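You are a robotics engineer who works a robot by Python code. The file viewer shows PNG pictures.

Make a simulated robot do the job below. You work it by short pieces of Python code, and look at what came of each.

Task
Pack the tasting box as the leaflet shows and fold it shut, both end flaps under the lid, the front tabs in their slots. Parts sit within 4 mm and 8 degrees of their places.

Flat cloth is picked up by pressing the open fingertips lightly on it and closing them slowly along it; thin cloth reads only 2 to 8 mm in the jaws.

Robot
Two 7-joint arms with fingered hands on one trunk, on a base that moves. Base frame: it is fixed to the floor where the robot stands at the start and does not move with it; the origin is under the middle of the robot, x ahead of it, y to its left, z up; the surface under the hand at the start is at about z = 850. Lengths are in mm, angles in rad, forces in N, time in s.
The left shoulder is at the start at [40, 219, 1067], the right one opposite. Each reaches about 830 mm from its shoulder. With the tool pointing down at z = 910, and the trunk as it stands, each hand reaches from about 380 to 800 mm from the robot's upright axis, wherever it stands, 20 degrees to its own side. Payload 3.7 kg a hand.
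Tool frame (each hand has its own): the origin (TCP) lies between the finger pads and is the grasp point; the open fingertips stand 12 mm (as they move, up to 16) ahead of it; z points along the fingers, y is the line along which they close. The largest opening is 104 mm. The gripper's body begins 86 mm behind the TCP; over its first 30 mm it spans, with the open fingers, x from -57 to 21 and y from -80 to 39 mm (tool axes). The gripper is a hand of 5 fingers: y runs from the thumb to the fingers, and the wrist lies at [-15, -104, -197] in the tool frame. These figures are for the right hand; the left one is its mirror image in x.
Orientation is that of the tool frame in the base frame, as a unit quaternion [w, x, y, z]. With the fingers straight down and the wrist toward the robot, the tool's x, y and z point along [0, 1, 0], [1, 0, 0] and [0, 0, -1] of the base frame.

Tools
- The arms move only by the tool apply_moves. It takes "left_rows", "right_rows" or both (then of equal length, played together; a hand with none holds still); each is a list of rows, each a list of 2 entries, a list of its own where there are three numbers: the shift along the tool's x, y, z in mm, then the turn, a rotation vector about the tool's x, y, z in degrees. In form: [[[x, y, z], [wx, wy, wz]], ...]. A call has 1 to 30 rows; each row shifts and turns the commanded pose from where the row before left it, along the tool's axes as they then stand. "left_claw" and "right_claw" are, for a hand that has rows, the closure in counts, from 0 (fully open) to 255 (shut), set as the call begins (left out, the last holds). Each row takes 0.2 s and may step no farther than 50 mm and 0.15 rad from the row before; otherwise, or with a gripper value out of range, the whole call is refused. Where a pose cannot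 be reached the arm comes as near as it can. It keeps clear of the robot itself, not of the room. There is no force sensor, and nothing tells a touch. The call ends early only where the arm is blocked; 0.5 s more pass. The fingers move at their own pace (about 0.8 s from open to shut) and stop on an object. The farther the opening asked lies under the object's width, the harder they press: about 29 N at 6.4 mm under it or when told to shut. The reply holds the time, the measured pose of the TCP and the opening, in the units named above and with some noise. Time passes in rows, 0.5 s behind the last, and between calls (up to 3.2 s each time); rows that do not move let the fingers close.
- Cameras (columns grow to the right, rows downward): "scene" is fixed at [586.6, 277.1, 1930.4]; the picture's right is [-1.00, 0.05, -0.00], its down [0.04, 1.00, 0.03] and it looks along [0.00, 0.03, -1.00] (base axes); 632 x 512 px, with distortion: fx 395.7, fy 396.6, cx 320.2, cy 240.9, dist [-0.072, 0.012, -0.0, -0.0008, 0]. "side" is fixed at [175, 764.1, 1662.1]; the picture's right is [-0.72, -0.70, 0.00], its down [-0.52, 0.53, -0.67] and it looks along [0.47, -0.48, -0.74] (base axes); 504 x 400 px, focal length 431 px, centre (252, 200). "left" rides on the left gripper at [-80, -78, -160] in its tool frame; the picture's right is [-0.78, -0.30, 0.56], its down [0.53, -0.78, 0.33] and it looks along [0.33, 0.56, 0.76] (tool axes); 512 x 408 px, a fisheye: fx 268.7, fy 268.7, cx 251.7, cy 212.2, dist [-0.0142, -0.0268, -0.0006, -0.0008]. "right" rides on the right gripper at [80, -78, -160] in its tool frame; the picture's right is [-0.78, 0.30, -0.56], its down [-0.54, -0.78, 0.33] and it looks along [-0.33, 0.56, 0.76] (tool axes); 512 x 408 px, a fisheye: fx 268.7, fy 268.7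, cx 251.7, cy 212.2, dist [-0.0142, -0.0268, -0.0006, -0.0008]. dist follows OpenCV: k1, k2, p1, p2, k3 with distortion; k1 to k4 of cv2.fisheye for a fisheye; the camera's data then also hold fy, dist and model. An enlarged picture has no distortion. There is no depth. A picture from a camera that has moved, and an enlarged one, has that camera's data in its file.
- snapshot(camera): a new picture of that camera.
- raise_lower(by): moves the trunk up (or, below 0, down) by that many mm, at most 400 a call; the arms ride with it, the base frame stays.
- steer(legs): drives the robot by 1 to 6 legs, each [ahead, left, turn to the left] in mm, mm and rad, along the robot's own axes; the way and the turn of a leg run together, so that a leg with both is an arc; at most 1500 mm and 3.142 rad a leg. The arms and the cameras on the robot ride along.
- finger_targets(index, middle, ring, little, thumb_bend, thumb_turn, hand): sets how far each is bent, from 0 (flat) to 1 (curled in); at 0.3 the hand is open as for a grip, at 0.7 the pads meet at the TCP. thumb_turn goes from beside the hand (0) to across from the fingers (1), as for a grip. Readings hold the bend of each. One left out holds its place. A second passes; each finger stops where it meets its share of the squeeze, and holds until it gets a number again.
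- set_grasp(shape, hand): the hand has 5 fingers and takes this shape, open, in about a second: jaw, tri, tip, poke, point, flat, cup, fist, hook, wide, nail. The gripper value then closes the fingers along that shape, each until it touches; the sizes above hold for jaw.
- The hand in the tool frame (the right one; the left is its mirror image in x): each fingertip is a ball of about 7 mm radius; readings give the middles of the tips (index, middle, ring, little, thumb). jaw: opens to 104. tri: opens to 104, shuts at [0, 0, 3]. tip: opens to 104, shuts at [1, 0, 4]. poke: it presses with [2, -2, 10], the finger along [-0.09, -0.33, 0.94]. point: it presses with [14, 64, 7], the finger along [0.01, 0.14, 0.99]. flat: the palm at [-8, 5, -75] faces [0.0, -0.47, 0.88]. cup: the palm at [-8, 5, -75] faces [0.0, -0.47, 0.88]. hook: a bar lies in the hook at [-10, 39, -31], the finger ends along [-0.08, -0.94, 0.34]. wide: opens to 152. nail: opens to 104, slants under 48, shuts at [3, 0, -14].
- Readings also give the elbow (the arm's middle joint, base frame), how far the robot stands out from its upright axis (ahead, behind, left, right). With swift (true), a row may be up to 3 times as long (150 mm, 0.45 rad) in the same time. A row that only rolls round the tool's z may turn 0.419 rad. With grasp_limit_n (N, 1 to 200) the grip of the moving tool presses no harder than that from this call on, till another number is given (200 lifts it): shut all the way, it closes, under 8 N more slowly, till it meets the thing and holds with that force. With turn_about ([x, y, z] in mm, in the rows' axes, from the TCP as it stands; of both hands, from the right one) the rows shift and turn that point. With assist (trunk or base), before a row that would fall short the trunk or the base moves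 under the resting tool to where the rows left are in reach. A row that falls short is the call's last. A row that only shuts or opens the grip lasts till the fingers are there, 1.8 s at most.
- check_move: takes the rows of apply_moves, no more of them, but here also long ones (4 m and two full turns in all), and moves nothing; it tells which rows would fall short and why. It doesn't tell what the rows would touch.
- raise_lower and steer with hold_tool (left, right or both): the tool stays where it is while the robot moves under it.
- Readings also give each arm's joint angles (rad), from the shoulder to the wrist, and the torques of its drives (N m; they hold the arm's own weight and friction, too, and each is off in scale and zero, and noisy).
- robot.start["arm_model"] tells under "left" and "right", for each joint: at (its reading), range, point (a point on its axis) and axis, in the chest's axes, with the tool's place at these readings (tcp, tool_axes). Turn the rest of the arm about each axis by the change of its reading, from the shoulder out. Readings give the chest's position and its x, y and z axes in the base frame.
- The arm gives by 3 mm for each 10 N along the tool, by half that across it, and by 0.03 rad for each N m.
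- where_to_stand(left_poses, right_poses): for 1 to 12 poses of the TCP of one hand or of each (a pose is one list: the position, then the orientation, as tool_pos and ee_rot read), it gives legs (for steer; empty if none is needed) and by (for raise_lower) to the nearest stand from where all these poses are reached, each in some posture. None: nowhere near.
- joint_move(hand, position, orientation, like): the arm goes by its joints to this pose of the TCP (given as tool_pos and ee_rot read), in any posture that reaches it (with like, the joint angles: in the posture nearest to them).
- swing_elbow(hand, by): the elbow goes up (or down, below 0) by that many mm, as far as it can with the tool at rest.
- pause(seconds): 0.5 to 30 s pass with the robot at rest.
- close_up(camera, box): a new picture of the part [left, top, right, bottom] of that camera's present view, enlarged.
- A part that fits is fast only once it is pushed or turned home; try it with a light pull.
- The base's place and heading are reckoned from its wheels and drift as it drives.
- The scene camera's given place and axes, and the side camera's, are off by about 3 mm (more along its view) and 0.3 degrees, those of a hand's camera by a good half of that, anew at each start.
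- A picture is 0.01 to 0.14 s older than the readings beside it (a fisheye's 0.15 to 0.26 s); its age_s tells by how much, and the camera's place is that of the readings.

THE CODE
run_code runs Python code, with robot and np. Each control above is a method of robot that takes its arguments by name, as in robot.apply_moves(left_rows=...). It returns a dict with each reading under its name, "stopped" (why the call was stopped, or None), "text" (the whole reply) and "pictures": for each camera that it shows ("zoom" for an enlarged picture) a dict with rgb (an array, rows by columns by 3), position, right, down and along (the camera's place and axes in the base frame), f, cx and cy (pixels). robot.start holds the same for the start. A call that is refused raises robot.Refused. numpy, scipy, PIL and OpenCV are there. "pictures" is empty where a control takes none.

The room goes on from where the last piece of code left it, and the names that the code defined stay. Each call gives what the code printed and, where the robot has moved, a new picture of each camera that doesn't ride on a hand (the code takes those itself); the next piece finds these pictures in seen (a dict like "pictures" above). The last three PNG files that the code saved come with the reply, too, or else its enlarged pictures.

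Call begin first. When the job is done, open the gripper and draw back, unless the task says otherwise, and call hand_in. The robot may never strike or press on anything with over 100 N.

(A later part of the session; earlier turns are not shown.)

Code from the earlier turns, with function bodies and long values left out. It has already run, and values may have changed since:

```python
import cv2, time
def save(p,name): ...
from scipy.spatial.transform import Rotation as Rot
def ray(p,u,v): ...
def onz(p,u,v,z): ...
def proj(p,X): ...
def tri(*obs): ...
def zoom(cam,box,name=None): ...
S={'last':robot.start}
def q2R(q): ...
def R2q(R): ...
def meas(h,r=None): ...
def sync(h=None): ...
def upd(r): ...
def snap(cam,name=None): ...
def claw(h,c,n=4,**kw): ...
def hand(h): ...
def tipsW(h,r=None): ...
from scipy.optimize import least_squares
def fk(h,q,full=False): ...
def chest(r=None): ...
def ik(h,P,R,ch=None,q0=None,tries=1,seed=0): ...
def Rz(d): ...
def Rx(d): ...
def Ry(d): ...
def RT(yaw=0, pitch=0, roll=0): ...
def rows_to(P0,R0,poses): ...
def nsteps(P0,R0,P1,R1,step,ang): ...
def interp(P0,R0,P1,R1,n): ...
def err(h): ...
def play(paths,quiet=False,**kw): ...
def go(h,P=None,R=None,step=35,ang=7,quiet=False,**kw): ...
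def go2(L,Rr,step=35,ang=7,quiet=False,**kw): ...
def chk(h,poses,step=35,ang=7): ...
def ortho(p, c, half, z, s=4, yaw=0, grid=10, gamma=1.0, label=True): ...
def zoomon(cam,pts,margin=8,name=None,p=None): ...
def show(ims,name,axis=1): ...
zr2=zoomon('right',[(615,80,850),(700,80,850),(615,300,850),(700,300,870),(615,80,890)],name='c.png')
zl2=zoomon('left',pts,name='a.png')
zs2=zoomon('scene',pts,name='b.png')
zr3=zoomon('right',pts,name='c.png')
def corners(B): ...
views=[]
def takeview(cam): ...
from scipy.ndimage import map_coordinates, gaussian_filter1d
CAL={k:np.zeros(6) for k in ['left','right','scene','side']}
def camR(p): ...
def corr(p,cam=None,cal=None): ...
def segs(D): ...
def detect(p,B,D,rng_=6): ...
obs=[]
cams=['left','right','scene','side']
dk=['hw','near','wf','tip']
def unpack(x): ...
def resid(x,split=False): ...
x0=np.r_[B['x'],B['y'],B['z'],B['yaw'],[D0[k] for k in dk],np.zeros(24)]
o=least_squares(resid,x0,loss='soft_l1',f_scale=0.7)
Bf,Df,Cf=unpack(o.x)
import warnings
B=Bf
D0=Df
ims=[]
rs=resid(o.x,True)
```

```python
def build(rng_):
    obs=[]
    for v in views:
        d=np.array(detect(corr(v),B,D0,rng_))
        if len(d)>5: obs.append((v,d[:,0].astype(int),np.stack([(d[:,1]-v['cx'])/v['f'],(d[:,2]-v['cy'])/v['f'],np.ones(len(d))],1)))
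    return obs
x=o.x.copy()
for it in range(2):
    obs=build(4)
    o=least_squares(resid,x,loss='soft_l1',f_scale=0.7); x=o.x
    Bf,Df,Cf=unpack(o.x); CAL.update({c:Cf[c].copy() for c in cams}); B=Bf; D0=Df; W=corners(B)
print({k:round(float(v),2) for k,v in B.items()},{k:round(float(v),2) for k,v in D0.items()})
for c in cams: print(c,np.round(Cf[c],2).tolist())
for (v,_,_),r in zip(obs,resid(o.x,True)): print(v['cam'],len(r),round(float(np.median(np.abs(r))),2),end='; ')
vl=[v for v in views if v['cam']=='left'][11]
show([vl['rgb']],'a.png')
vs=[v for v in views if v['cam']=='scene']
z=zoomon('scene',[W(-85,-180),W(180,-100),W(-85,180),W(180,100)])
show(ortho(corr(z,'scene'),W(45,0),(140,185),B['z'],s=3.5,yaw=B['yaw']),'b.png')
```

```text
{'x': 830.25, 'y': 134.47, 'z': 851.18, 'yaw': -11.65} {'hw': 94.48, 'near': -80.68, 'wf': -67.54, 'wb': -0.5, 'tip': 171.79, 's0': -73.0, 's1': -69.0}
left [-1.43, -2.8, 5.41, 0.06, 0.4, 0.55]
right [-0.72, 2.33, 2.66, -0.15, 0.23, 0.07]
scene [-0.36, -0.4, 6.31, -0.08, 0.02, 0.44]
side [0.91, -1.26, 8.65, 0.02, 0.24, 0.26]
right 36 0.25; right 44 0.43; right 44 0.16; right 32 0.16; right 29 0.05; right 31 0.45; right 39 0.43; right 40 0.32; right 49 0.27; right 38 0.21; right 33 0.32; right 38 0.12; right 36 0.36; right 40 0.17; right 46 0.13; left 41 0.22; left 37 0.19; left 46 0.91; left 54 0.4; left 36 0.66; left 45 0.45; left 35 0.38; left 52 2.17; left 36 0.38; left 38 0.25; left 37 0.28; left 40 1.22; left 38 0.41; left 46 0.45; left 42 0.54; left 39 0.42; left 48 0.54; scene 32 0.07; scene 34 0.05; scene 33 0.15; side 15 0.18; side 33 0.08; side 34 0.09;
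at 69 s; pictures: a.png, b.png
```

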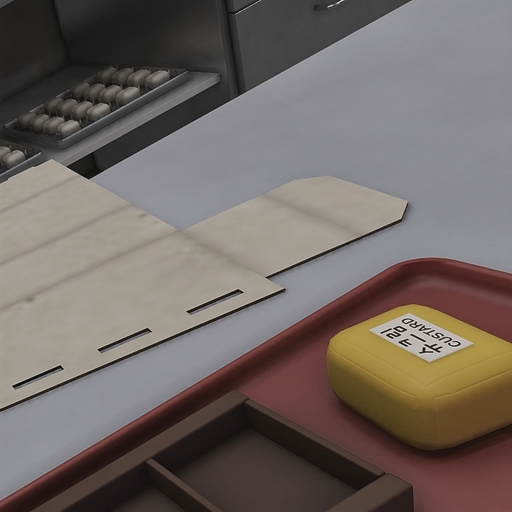

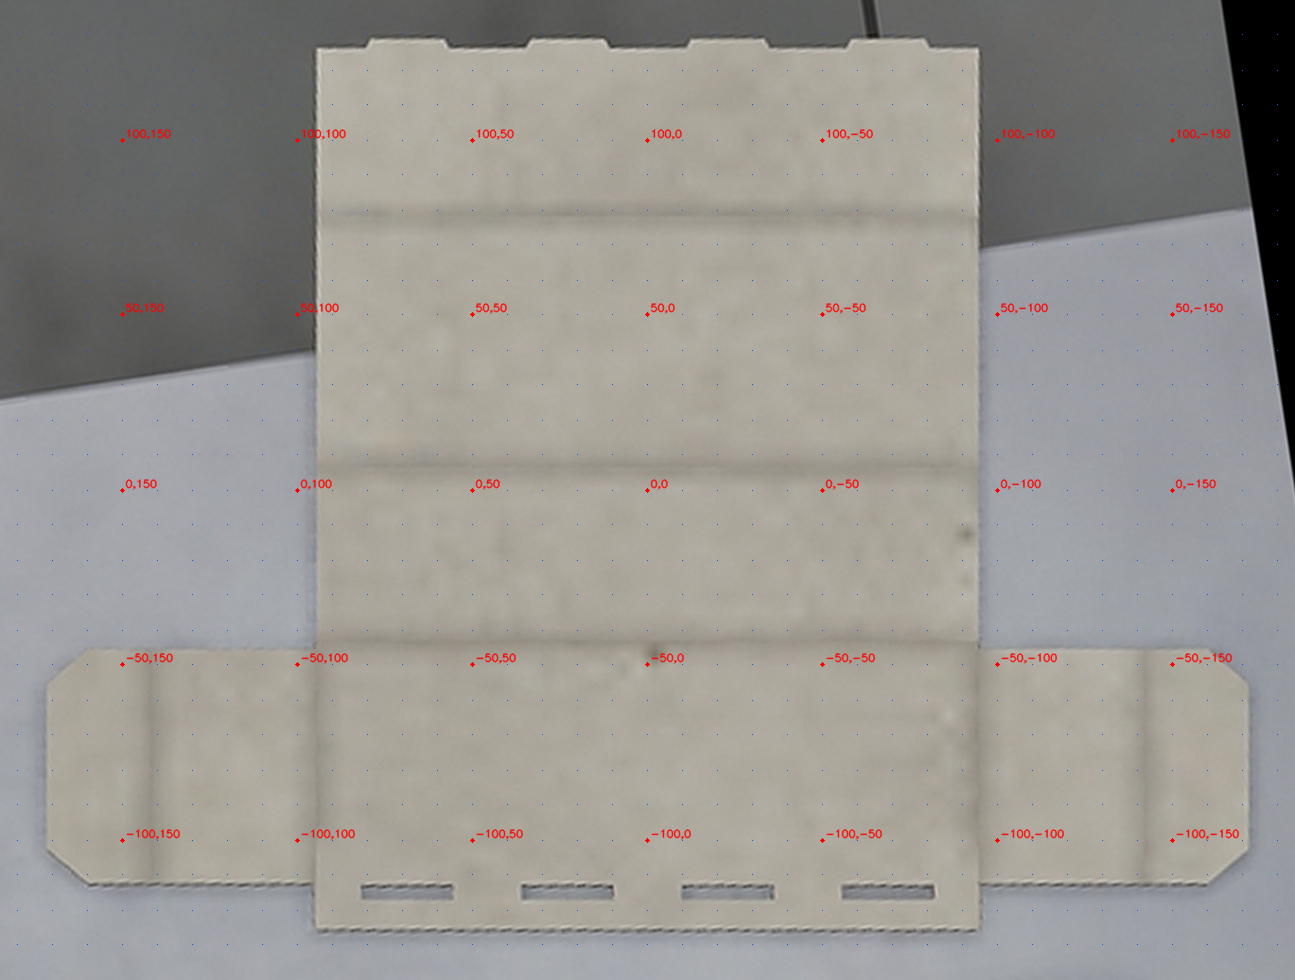

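```python
def resid2(x):
    Bx,D,C=unpack(x); rs=resid(x,True); out=[]
    for (v,_,_),r in zip(obs,rs):
        r=np.sign(r)*np.sqrt(2*(np.sqrt(1+r*r)-1))
        out.append(r/np.sqrt(len(r)/3)/(0.7 if v['cam'] in('left','right') else 0.2))
    pri=[C[c]/np.array(([1.7]*3+[.17]*3) if c in('left','right') else ([4,4,6]+[.35]*3)) for c in cams]
    for h,t in (('left',(-1.3,-2.0)),('right',(1.2,1.7))):
        c=C[h]; pri.append(np.array([c[0]+np.radians(c[4])*170-t[0],c[1]-np.radians(c[3])*170-t[1]])/0.5)
    return np.concatenate(out+pri)
o=least_squares(resid2,x); Bf,Df,Cf=unpack(o.x); CAL.update({c:Cf[c].copy() for c in cams}); B=Bf; D0=Df; W=corners(B)
print({k:round(float(v),2) for k,v in B.items()},{k:round(float(v),2) for k,v in D0.items()})
for c in cams: print(c,np.round(Cf[c],2).tolist())
print('sd',np.round(np.sqrt(np.diag(np.linalg.inv(o.jac.T@o.jac)))[:4],2).tolist())
def czoom(cam,pts,margin=8,name=None): return corr(zoomon(cam,pts,margin,name),cam)
zT=czoom('scene',[(470,20,850),(700,320,850),(470,320,850),(700,20,850)],2)
show(ortho(zT,(590,175),(120,150),890,s=4),'a.png')
print('ins',tri((corr(zl2,'left'),337,249),(corr(zr2,'right'),139,364),(corr(zs2,'scene'),397,138),(corr(zr3,'right'),304,166)))
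print('ins',tri((corr(zl2,'left'),262,187),(corr(zr2,'right'),291,237),(corr(zs2,'scene'),274,144),(corr(zr3,'right'),335,117)))
print('ins',tri((corr(zl2,'left'),66,387),(corr(zs2,'scene'),413,492),(corr(zr3,'right'),82,84)))
print('ylabel',tri((corr(zl2,'left'),380,168),(corr(zr2,'right'),308,338),(corr(zs2,'scene'),338,55)))
print('glabel',tri((corr(zl2,'left'),288,358),(corr(zr3,'right'),182,197),(corr(zs2,'scene'),492,261)))
```

```text
{'x': 830.95, 'y': 135.53, 'z': 851.16, 'yaw': -11.41} {'hw': 94.99, 'near': -81.03, 'wf': -67.83, 'wb': -0.5, 'tip': 172.72, 's0': -73.0, 's1': -69.0}
left [-1.52, -2.12, 3.53, -0.01, 0.18, 0.33]
right [0.68, 1.6, 1.53, -0.08, 0.1, -0.08]
scene [0.08, -0.14, 0.63, -0.11, 0.07, 0.19]
side [0.57, 0.01, 3.97, 0.05, 0.22, 0.09]
sd [0.4, 0.4, 0.45, 0.09]
ins (array([620.5, 133.8, 868.4]), [0.2039509057199127, 0.3299792956235958, 0.7206850126087075, 1.1721756902864608])
ins (array([682.6, 133.6, 867. ]), [1.4391201159444231, 0.9238429062804971, 0.7820933050471246, 0.2585542814271741])
ins (array([620.7, 316.6, 867.1]), [0.8990821906133316, 0.30378310093336447, 0.6555043030100879])
ylabel (array([646.9,  94. , 887. ]), [0.4412717753952852, 0.5118991679756425, 0.4668634153545935])
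glabel (array([573.4, 201. , 887.3]), [0.4156495753464132, 0.6312239445520005, 0.9647637571866687])
at 69 s; pictures: a.png
```

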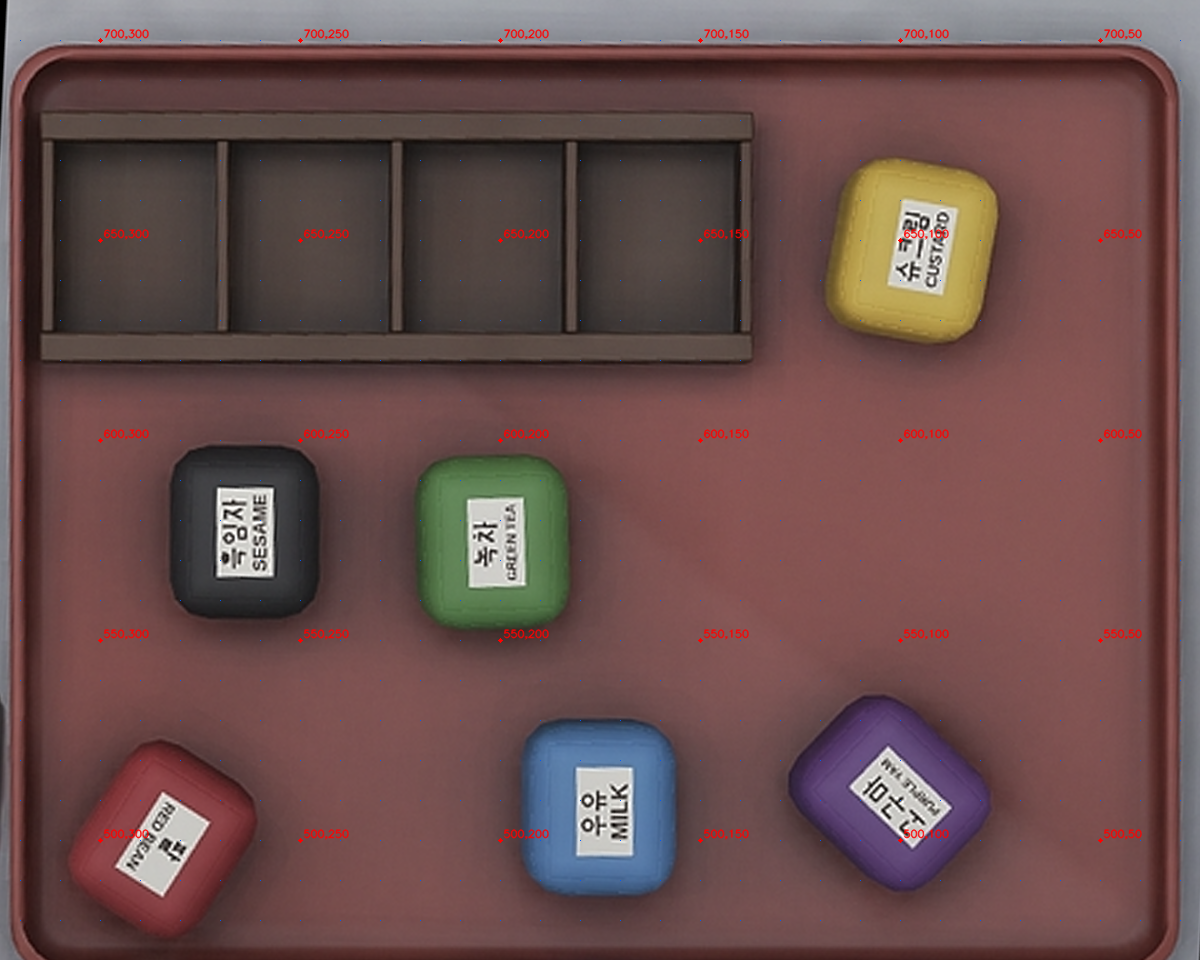

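```python
def tips(h,n=4):
    T=[];Ps=[]
    for k in range(n):
        r=upd(robot.pause(seconds=0.5)); T.append(r[h+'_fingertips']); Ps.append(tipsW(h,r))
    return np.mean(T,0),np.mean(Ps,0)
def cw(w): return int(round(255*(1-w/104.)))
upd(robot.set_grasp(shape='tri',hand='left')); claw('left',cw(72))
go('left',(650,231,960),RT(0)); go('left',(650,231,900),RT(0),step=20)
T,Pw=tips('left'); print(S['last']['left_gripper_width']); print(T); print(Pw)
pl=snap('left','a.png')
czoom('left',[(600,200,850),(700,200,850),(600,260,900),(700,260,900)],15,'b.png')
czoom('right',[(600,200,850),(700,200,850),(600,260,950),(700,260,950)],10,'c.png');
```

```text
left at [650.3 231.1 959.7] err [ 0.3  0.1 -0.3] [-0.3  0.2  0.2]
left at [650.8 230.7 899.6] err [ 0.8 -0.3 -0.4] [-0.3  0.2  0.2]
71.5
[[ -8.1  43.    4.2]
 [  9.2  43.1   3.6]
 [ 24.4  -6.8 -54.9]
 [ 36.4  -7.9 -60.4]
 [  0.  -43.5   2.9]]
[[693.7 222.6 895.6]
 [693.8 239.9 896.2]
 [644.  255.3 954.7]
 [642.9 267.3 960.1]
 [607.2 230.4 897.1]]
at 77 s; pictures: scene, side, a.png, b.png, c.png
```

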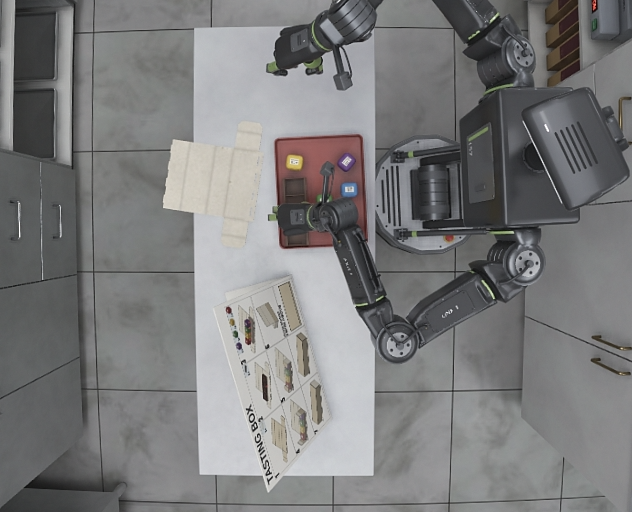

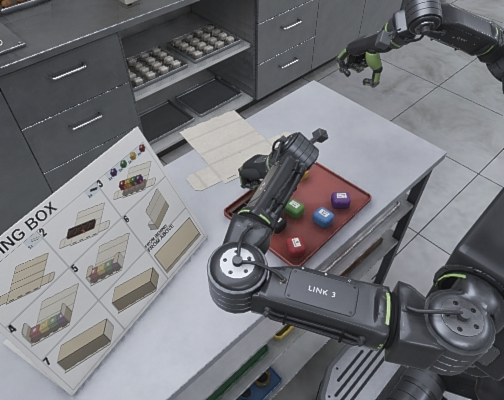

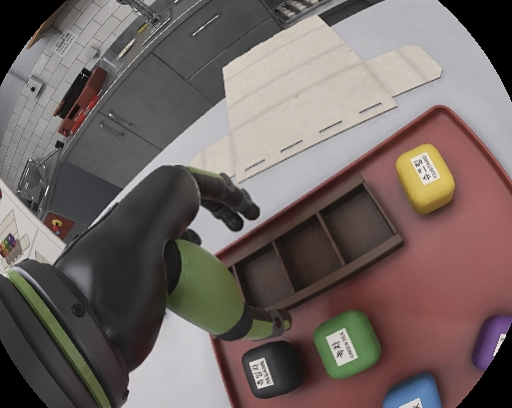

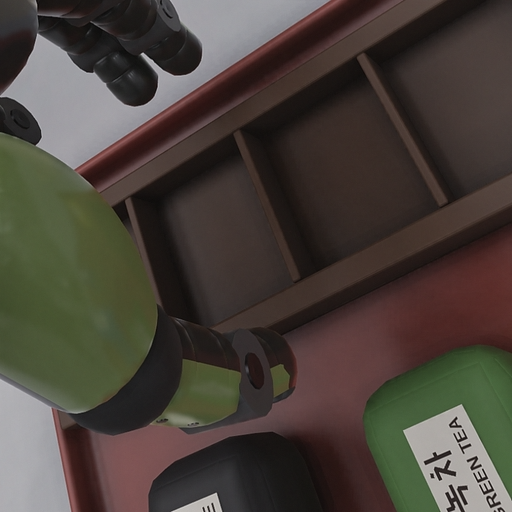

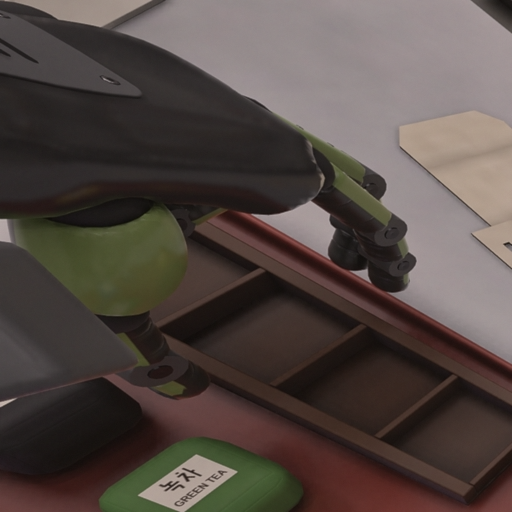

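```python
go('left',(648.7,233,871.5),RT(0),step=8)
T,Pw=tips('left',2); print(Pw[[0,1,4]])
a=czoom('left',[(590,200,850),(700,200,850),(590,260,890),(700,260,890)],10)
b=czoom('right',[(590,200,850),(700,200,850),(590,260,900),(700,260,900)],10)
show([a['rgb'],b['rgb']],'a.png')
```

```text
left at [650.7 232.6 875.2] err [ 2.  -0.4  3.7] [-0.4 -0.6  0.1]
[[693.8 224.  871.5]
 [694.2 242.4 871.8]
 [607.6 233.  871.6]]
at 80 s; pictures: scene, side, a.png
```

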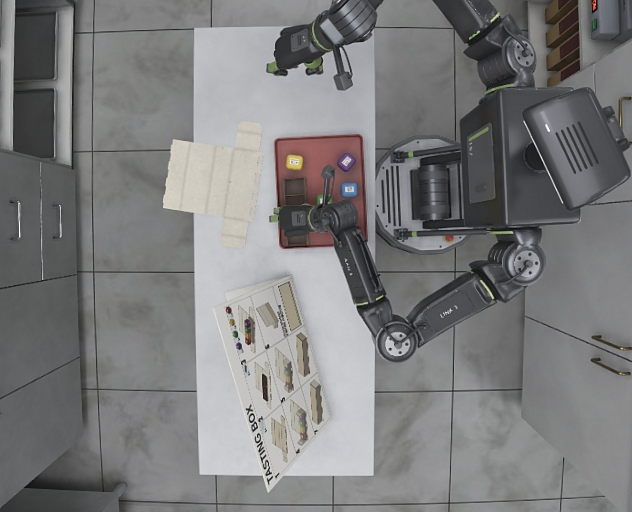

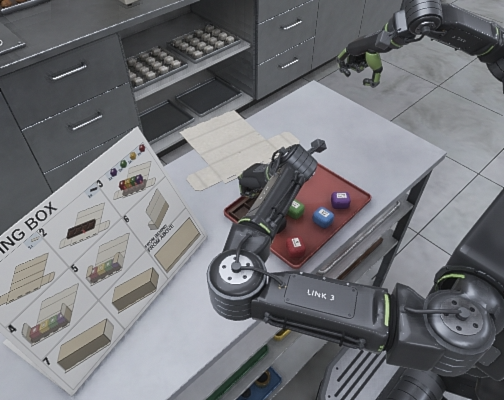

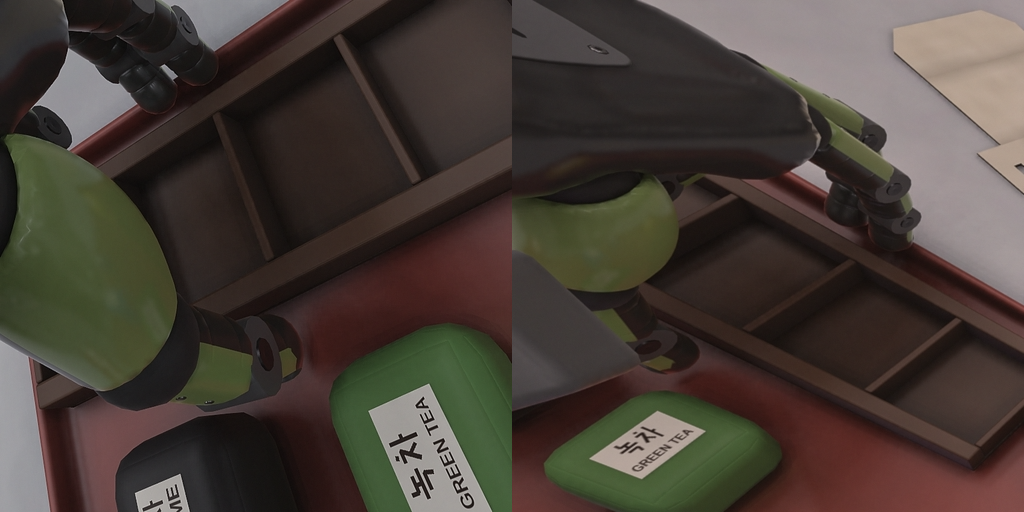

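```python
go('left',(648.5,233,876),step=3)
go('left',(644,233,875.5),step=2)
go('left',(642.5,233,872),step=2)
T,Pw=tips('left',2); print(Pw[[0,1,4]],err('left'))
a=czoom('left',[(590,200,850),(700,200,850),(590,260,890),(700,260,890)],10)
b=czoom('right',[(590,200,850),(700,200,850),(590,260,900),(700,260,900)],10)
show([a['rgb'],b['rgb']],'a.png')
```

```text
left at [648.8 231.9 876. ] err [ 0.3 -1.1  0. ] [-0.3  0.2  0.2]
left at [645.  233.5 876.1] err [1.  0.5 0.6] [-0.3  0.2  0.2]
left at [643.8 232.2 873.3] err [ 1.3 -0.8  1.3] [-0.3  0.2  0.2]
[[686.1 224.4 869.4]
 [686.9 241.6 869.6]
 [600.3 232.2 870.6]] (array([ 1.3, -0.7,  1.4]), array([-0.3,  0.2,  0.2]))
at 83 s; pictures: scene, side, a.png
```

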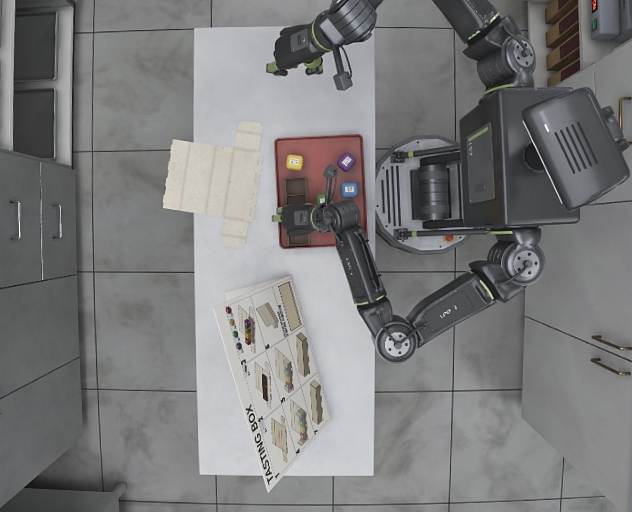

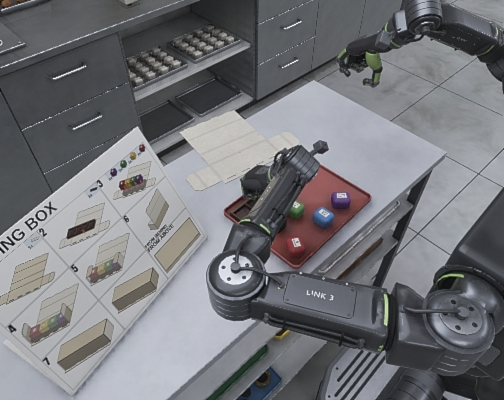

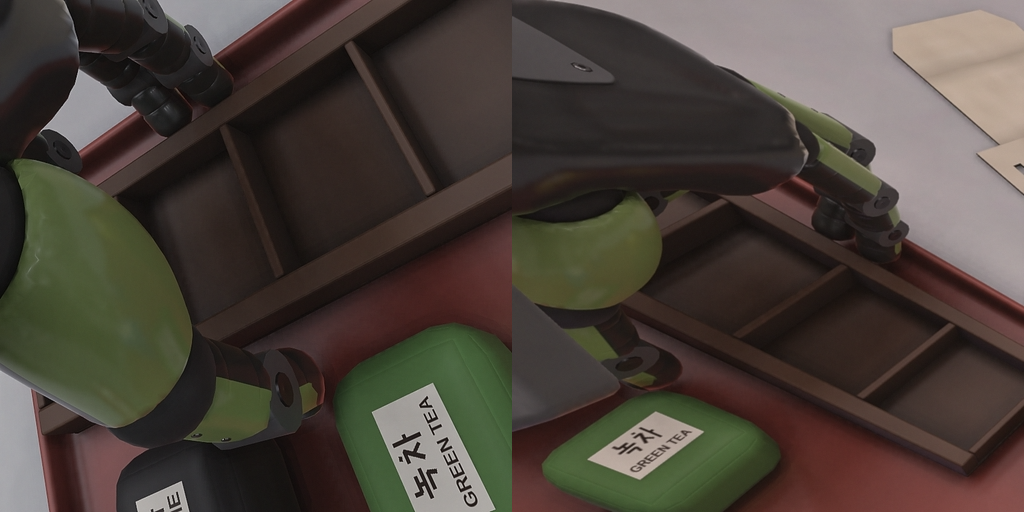

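```python
go('left',(643,233,866.5),step=2)
T,Pw=tips('left',1); print(Pw[[0,1,4]],err('left'))
if err('left')[0][2]<2.2:
    claw('left',255,n=6,grasp_limit_n=12); hand('left')
    go('left',(643,233,900),step=8)
    hand('left')
a=czoom('left',[(590,140,880),(700,140,880),(590,300,910),(700,300,910)],10)
b=czoom('right',[(590,120,850),(700,120,850),(590,320,910),(700,320,910)],10)
show([a['rgb'],b['rgb']],'a.png')
```

```text
left at [643.1 232.6 867. ] err [ 0.1 -0.4  0.5] [-0.2  0.2  0.2]
[[685.5 224.7 862.9]
 [686.3 241.9 863.1]
 [599.7 232.5 864.1]] (array([ 0.2, -0.4,  0.4]), array([-0.3,  0.2,  0.2]))
left tri w 58.6 bend [0.47, 0.47, 1.0, 1.0, 0.48, 1.0] tips [[-9.9, 37.4, 4.1], [9.0, 37.0, 4.7], [24.5, -5.5, -65.3], [36.6, -6.9, -70.6], [0.1, -37.1, 2.8]]
left at [645.4 232.6 900.6] err [ 2.4 -0.4  0.6] [-0.3  0.2  0.2]
left tri w 58.6 bend [0.47, 0.47, 1.0, 1.0, 0.48, 1.0] tips [[-9.9, 37.4, 4.1], [9.0, 37.0, 4.7], [25.4, -4.1, -66.0], [37.0, -5.4, -69.5], [0.1, -37.1, 2.8]]
at 88 s; pictures: scene, side, a.png
```

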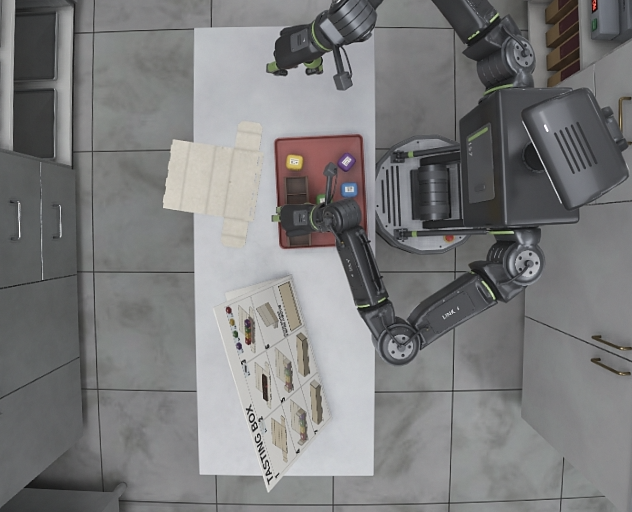

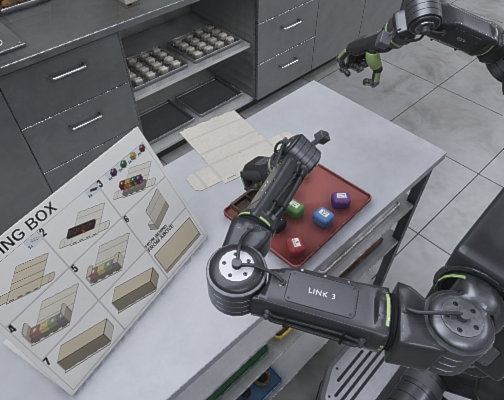

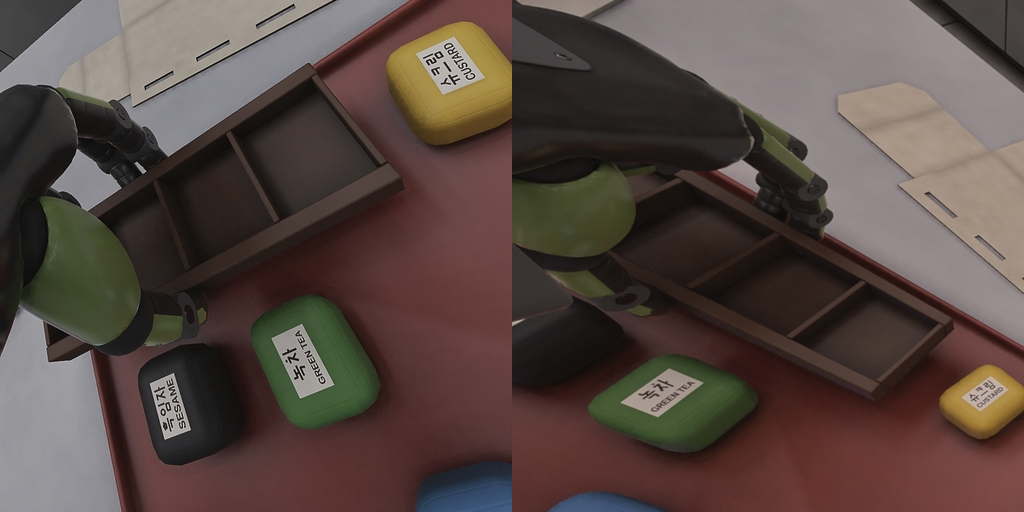

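```python
def draw(p,polys,col=(0,255,0),im=None,closed=True):
    im=np.ascontiguousarray(p['rgb']).astype(np.uint8).copy() if im is None else im
    for poly in polys:
        uv=proj(p,poly)
        cv2.polylines(im,[np.round(uv*16).astype(np.int32)],closed,col,1,cv2.LINE_AA,4)
    return im
def rect(a0,a1,b0,b1,c=0,F=None):
    F=F or W; return [F(a0,b0,c),F(a1,b0,c),F(a1,b1,c),F(a0,b1,c)]
def blankpolys():
    return [rect(-81,171.5,-95,95)]+[rect(-71.8,-67.7,b-13.3,b+13.3) for b in(-69,-23,23,69)]
tg=W(-34.2,7.5)
go('left',(tg[0],tg[1],900),RT(B['yaw']),step=25); go('left',(tg[0],tg[1],874),step=8)
upd(robot.pause(seconds=0.5)); print(err('left'))
ims=[]
pts=rect(-85,5,-100,100)+rect(-85,5,-100,100,25)
for cam in ['left','right','scene']:
    z=czoom(cam,pts,4); im=draw(z,blankpolys(),(255,0,0)); im=draw(z,[rect(-65.7,-2.7,-91,91,15+8)],im=im); ims.append(im)
show(ims[:2],'a.png'); show(ims[2],'b.png')
```

```text
left at [799.7 150.9 900.3] err [0.8 1.3 0.3] [-0.1  0.1 -0.2]
left at [799.7 149.7 874. ] err [0.8 0.1 0. ] [-0.1  0.1 -0.2]
(array([0.7, 0.6, 0.4]), array([ 0.1,  0.1, -0. ]))
at 93 s; pictures: scene, side, a.png, b.png
```

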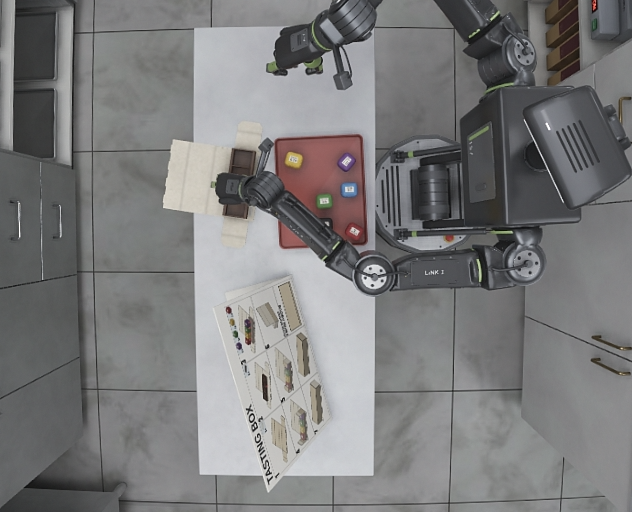

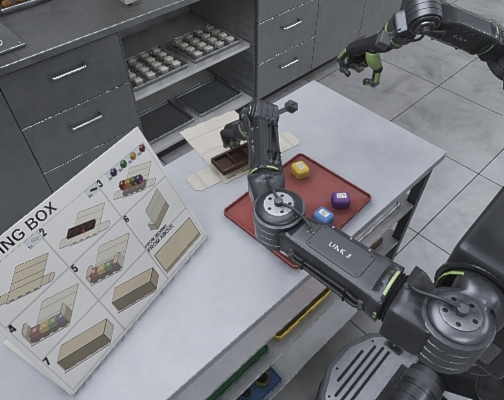

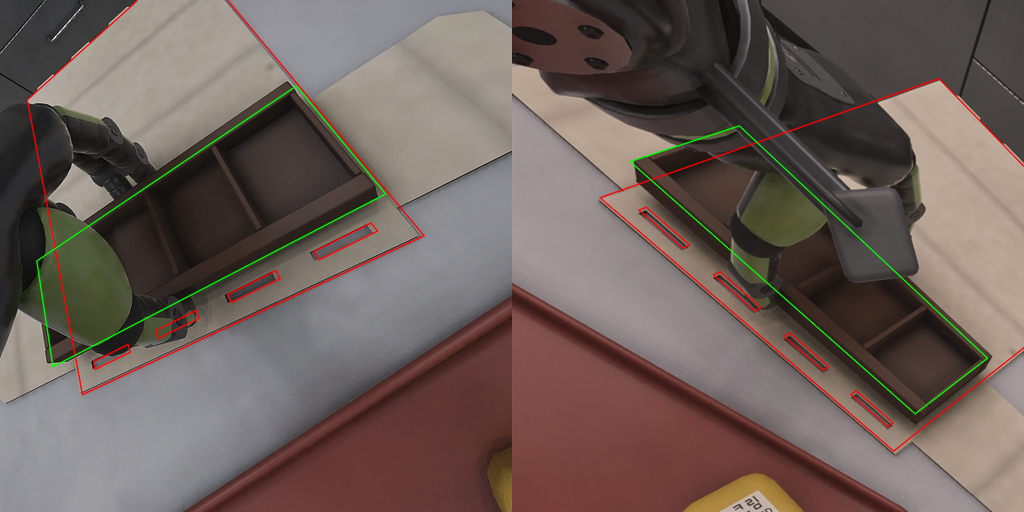

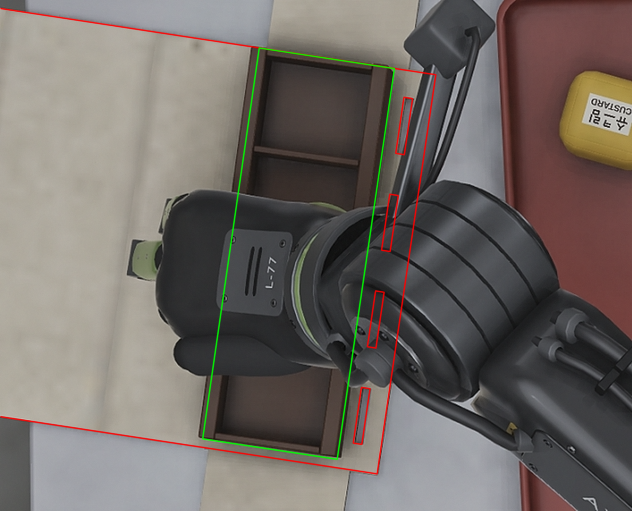

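```python
def toB(X): return Rz(B['yaw']).T@(np.array(X)-W(0,0))
ims=[];PZ={}
for cam in ['left','right','scene','side']:
    z=czoom(cam,pts,4); PZ[cam]=z
    ims.append(ortho(z,W(-34.2,0),(50,110),B['z']+23,s=5,yaw=B['yaw'],gamma=0.7))
show(ims[:2],'a.png',0); show(ims[2:],'b.png',0)
```

```text
at 93 s; pictures: a.png, b.png
```

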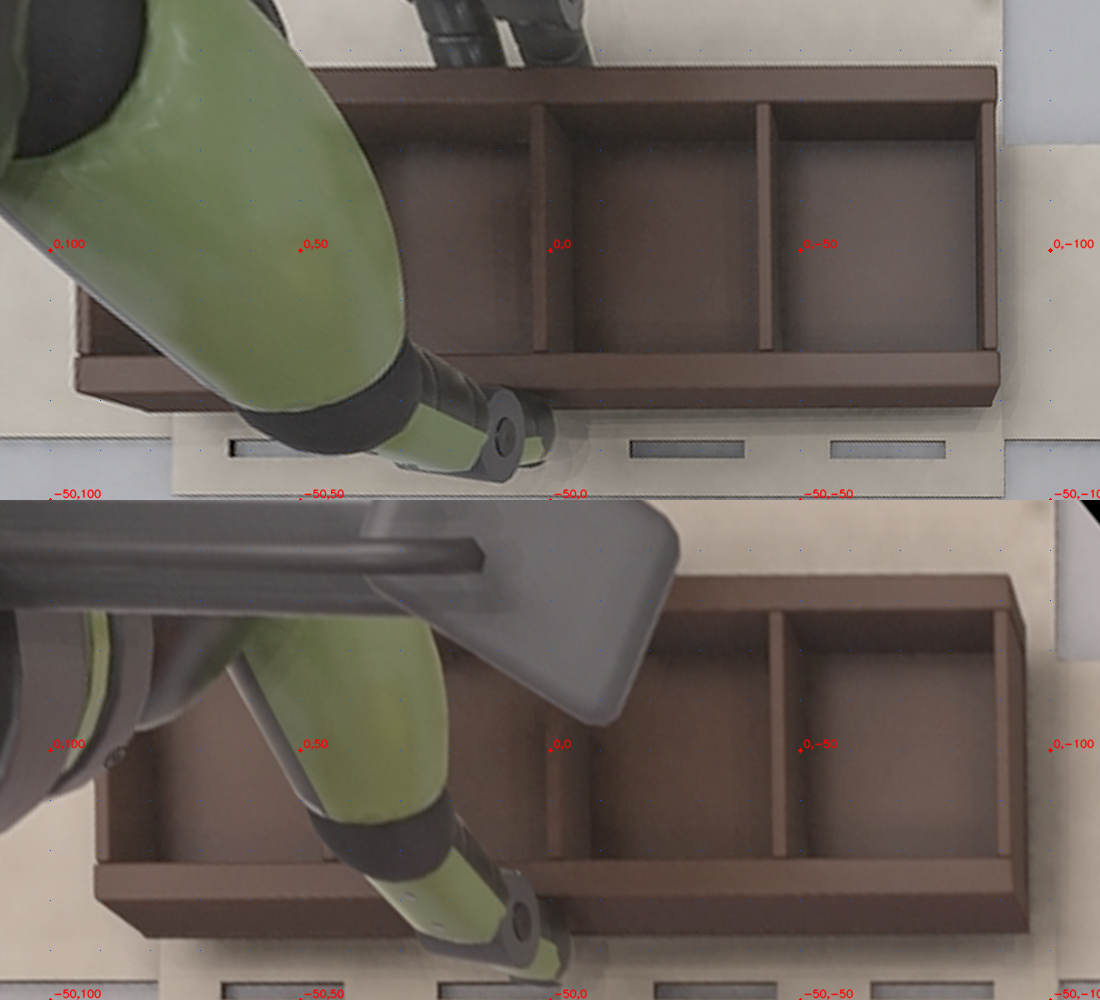

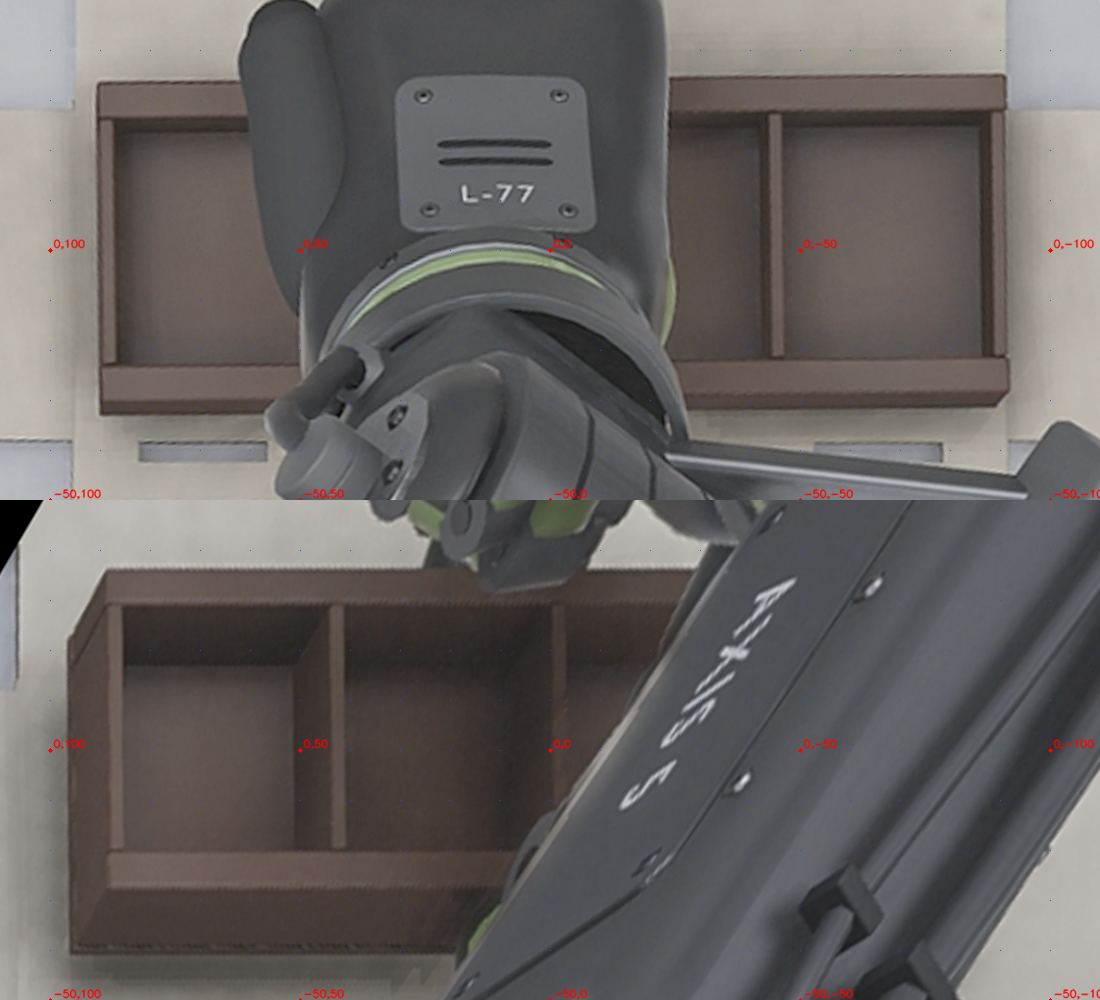

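```python
tg=W(-34.2-2.6,7.6)
go('left',(tg[0],tg[1],868),RT(B['yaw']-0.5),step=3)
go('left',(tg[0],tg[1],865.3),step=1.5); upd(robot.pause(seconds=0.5)); print(err('left'))
claw('left',cw(74),n=5); hand('left')
go('left',(tg[0],tg[1],900),step=10); go('left',(660,330,1010),RT(0))
zS=czoom('scene',rect(-85,5,-100,100)+rect(-85,5,-100,100,25),4)
a=ortho(zS,W(-34.2,0),(50,110),B['z']+16,s=5,yaw=B['yaw'],gamma=0.7); b=ortho(zS,W(-34.2,0),(50,110),B['z'],s=5,yaw=B['yaw'],gamma=0.7)
show([a,b],'a.png',0)
```

```text
left at [797.6 150.4 868. ] err [1.2 0.1 0. ] [ 0.2 -0.  -0. ]
left at [795.6 151.1 866.1] err [-0.8  0.8  0.8] [ 0.2 -0.  -0. ]
(array([-0.4,  1.3,  0.9]), array([ 0.2, -0. ,  0.1]))
left tri w 74.5 bend [0.41, 0.41, 0.95, 0.96, 0.41, 0.99] tips [[-9.5, 44.5, 4.4], [8.6, 44.3, 3.8], [24.9, -7.1, -55.4], [36.7, -8.0, -62.0], [-0.4, -44.4, 3.8]]
left at [796.5 149.1 900.1] err [ 0.1 -1.2  0.1] [ 0.2 -0.   0.1]
left at [ 661.9  330.2 1010. ] err [1.9 0.2 0. ] [-0.   0.5 -0.2]
at 101 s; pictures: scene, side, a.png
```

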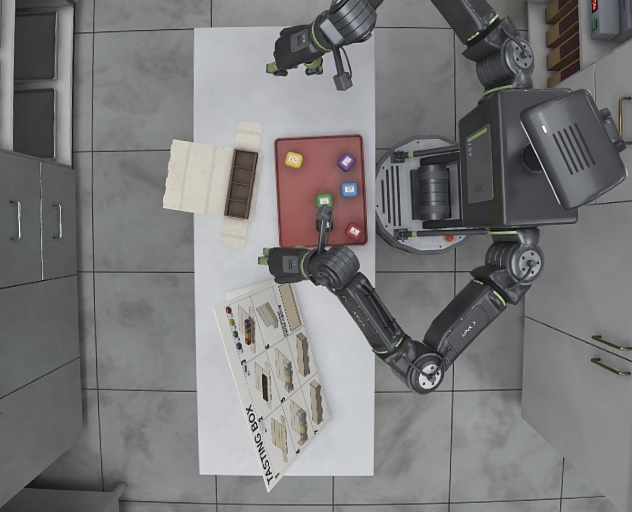

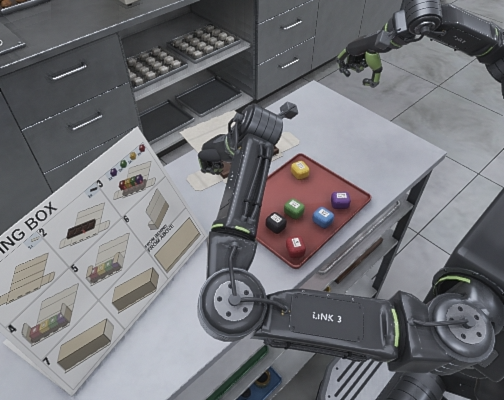

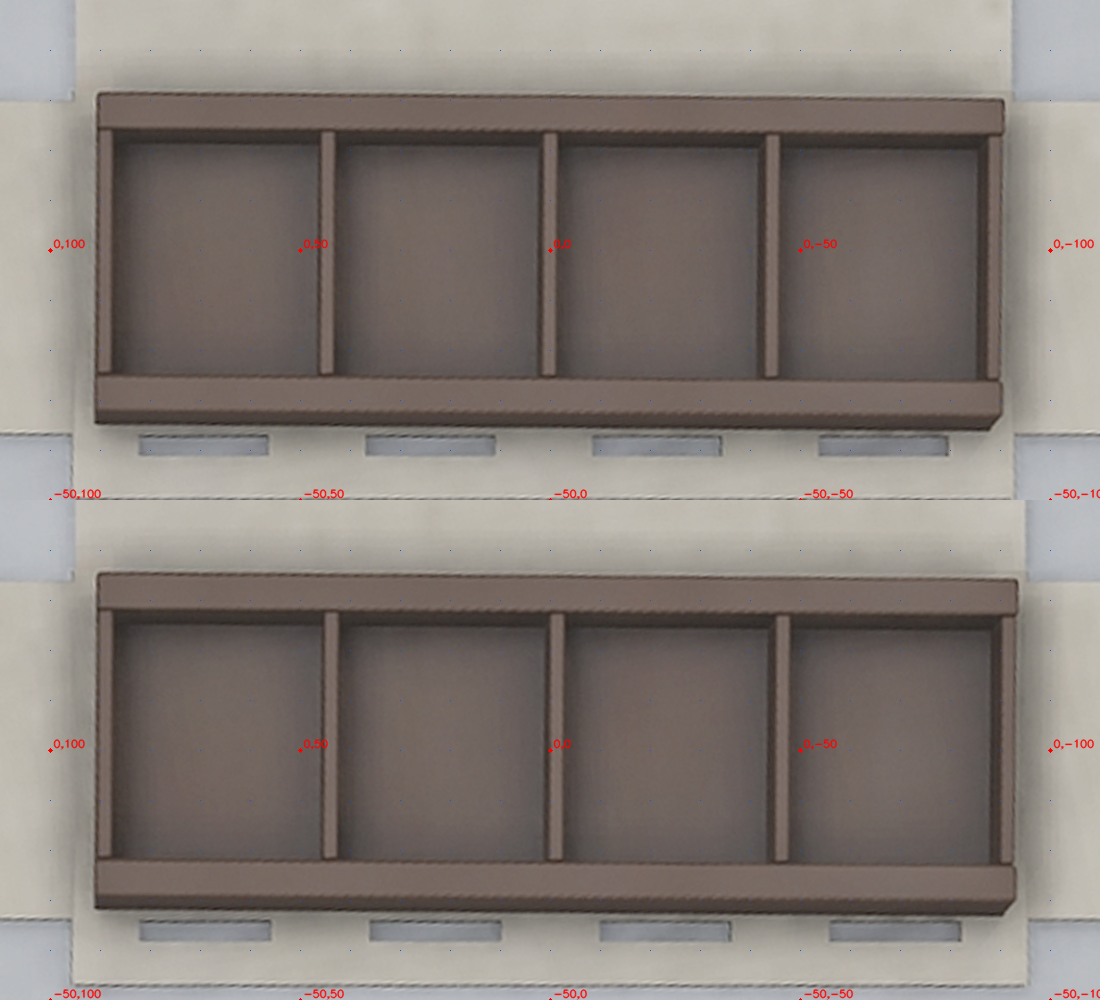

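```python
def label(p,c,z=887.2,name=None):
    s=8; im=ortho(p,c,(30,30),z,s=s,grid=0); g=im.min(2).astype(np.uint8)
    th=(np.percentile(g[200:280,200:280],80)+np.median(g[np.hypot(*np.meshgrid(np.arange(480)-240,np.arange(480)-240))<150].clip(0,None)[:2000]))/2
    m=(g>th).astype(np.uint8); m[np.hypot(*np.meshgrid(np.arange(480)-240,np.arange(480)-240))>150]=0
    m=cv2.morphologyEx(m,cv2.MORPH_CLOSE,np.ones((9,9),np.uint8))
    cs,_=cv2.findContours(m,cv2.RETR_EXTERNAL,cv2.CHAIN_APPROX_NONE); cn=max(cs,key=cv2.contourArea)
    (u,v),(w,h),an=cv2.minAreaRect(cn); bx=cv2.boxPoints(((u,v),(w,h),an))
    e=bx[1]-bx[0] if np.linalg.norm(bx[1]-bx[0])>np.linalg.norm(bx[2]-bx[1]) else bx[2]-bx[1]
    yaw=np.degrees(np.arctan2(-e[0],-e[1])); yaw=(yaw+90)%180-90
    cv2.polylines(im,[bx.astype(np.int32)],True,(0,255,0),1)
    return np.array([c[0]+30-(v+.5)/s,c[1]+30-(u+.5)/s]),float(yaw),(max(w,h)/s,min(w,h)/s),im
go('left',(560,380,1060),RT(0))
PC={'red':(499,284),'yellow':(648,90),'green':(574,201),'purple':(511,100)}; PY={}
ims=[]
for k,c in PC.items():
    z=czoom('scene',[(c[0]-40,c[1]-40,880),(c[0]+40,c[1]+40,880),(c[0]-40,c[1]+40,880),(c[0]+40,c[1]-40,880)],15)
    cc,yw,sz,im=label(z,c); print(k,cc,round(yw,1),sz); PC[k]=cc; PY[k]=yw; ims.append(im[::2,::2])
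show(ims,'a.png')
print(chk('left',[((499,284,960),RT(-32)),((499,284,881),RT(-32))]))
```

```text
left at [ 563.3  380.9 1059.7] err [ 3.3  0.9 -0.3] [-0.2  0.2 -0.2]
red [498.6 284.3] -32.6 (22.151735305786133, 14.171215057373047)
yellow [650.   87.5] -18.4 (22.096412658691406, 14.111661911010742)
green [574.2 200.8] 1.4 (22.200714111328125, 14.218332290649414)
purple [510.4  99.4] 46.1 (22.14984893798828, 14.146289825439453)
every row is in reach
left fingertips at the last pose, as now bent (base frame): [[532.0, 254.0, 877.0], [542.0, 269.0, 877.0], [507.0, 310.0, 936.0], [512.0, 320.0, 943.0], [462.0, 309.0, 879.0]]
at 102 s; pictures: scene, side, a.png
```

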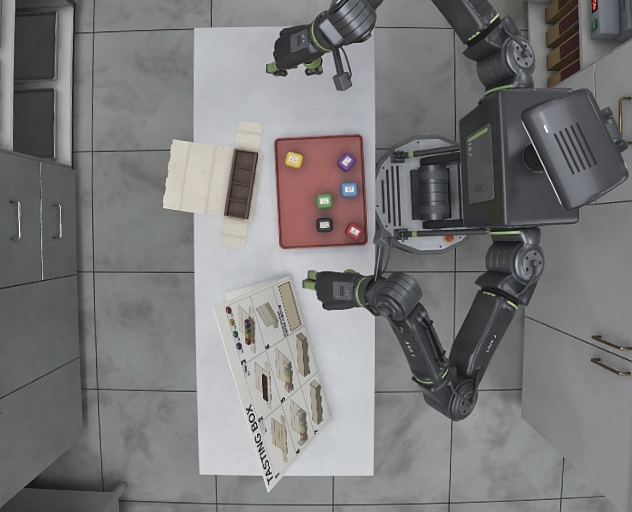

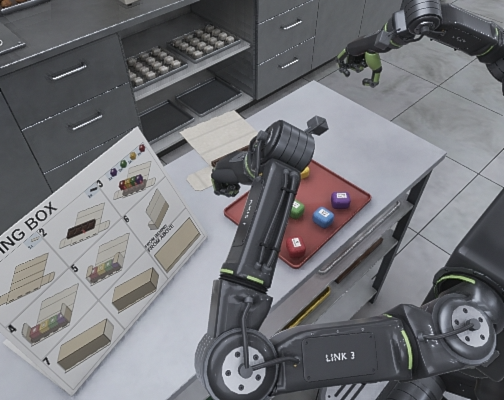

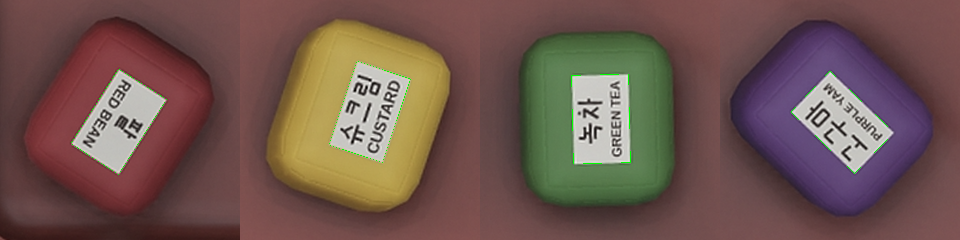

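```python
for yw in [-90,-100,-112]:
    print(yw,chk('left',[((499,284,960),RT(-32)),((499,284,881),RT(-32)),((499,284,960),RT(-32)),((655,225,960),RT(yw)),((655,225,882),RT(yw))]).split('\n')[0])
for yw in [90,80,68]:
    print(yw,chk('right',[((655,225,1000),RT(yw)),((655,225,882),RT(yw)),((655,225,950),RT(yw)),((800,200,950),RT(-11)),((810,207,882),RT(-11))]).split('\n')[0])
    print(yw,chk('left',[((655,225,960),RT(-90)),((655,225,960),RT(0)),((655,225,960),RT(yw)),((655,225,882),RT(yw))]).split('\n')[0])
print(chk('right',[((510,99,1000),RT(46)),((510,99,882),RT(46))]).split('\n')[0])
```

```text
-90 every row is in reach
-100 every row is in reach
-112 every row is in reach
90 right hand would fall short: row 1, 2, 3, 4, 5 (row 1: joint 7 at its end (1 is at the shoulder); short by 124.0 mm and 0.663 rad; no clear posture reaches the last pose from here; it does with the base 100.0 mm ahead and 0.0 to the left; it does with the tool turned by [0.14, -0.209, 0.0] rad about the base axes; with assist the robot looks for a place from which the rows are in reach)
90 every row is in reach
80 right hand would fall short: row 1, 2, 3, 4, 5 (row 1: joint 7 at its end (1 is at the shoulder); short by 97.0 mm and 0.454 rad; no clear posture reaches the last pose from here; it does with the base 100.0 mm ahead and 0.0 to the left; it does with the tool turned by [0.14, -0.209, 0.0] rad about the base axes; with assist the robot looks for a place from which the rows are in reach)
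80 every row is in reach
68 right hand would fall short: row 1, 2, 3, 4, 5 (row 1: joint 7 at its end (1 is at the shoulder); short by 54.0 mm and 0.209 rad; no clear posture reaches the last pose from here; it does with the base 100.0 mm ahead and 0.0 to the left; it does with the tool turned by [0.14, -0.209, 0.0] rad about the base axes; with assist the robot looks for a place from which the rows are in reach)
68 every row is in reach
every row is in reach
at 102 s; pictures: scene, side
```

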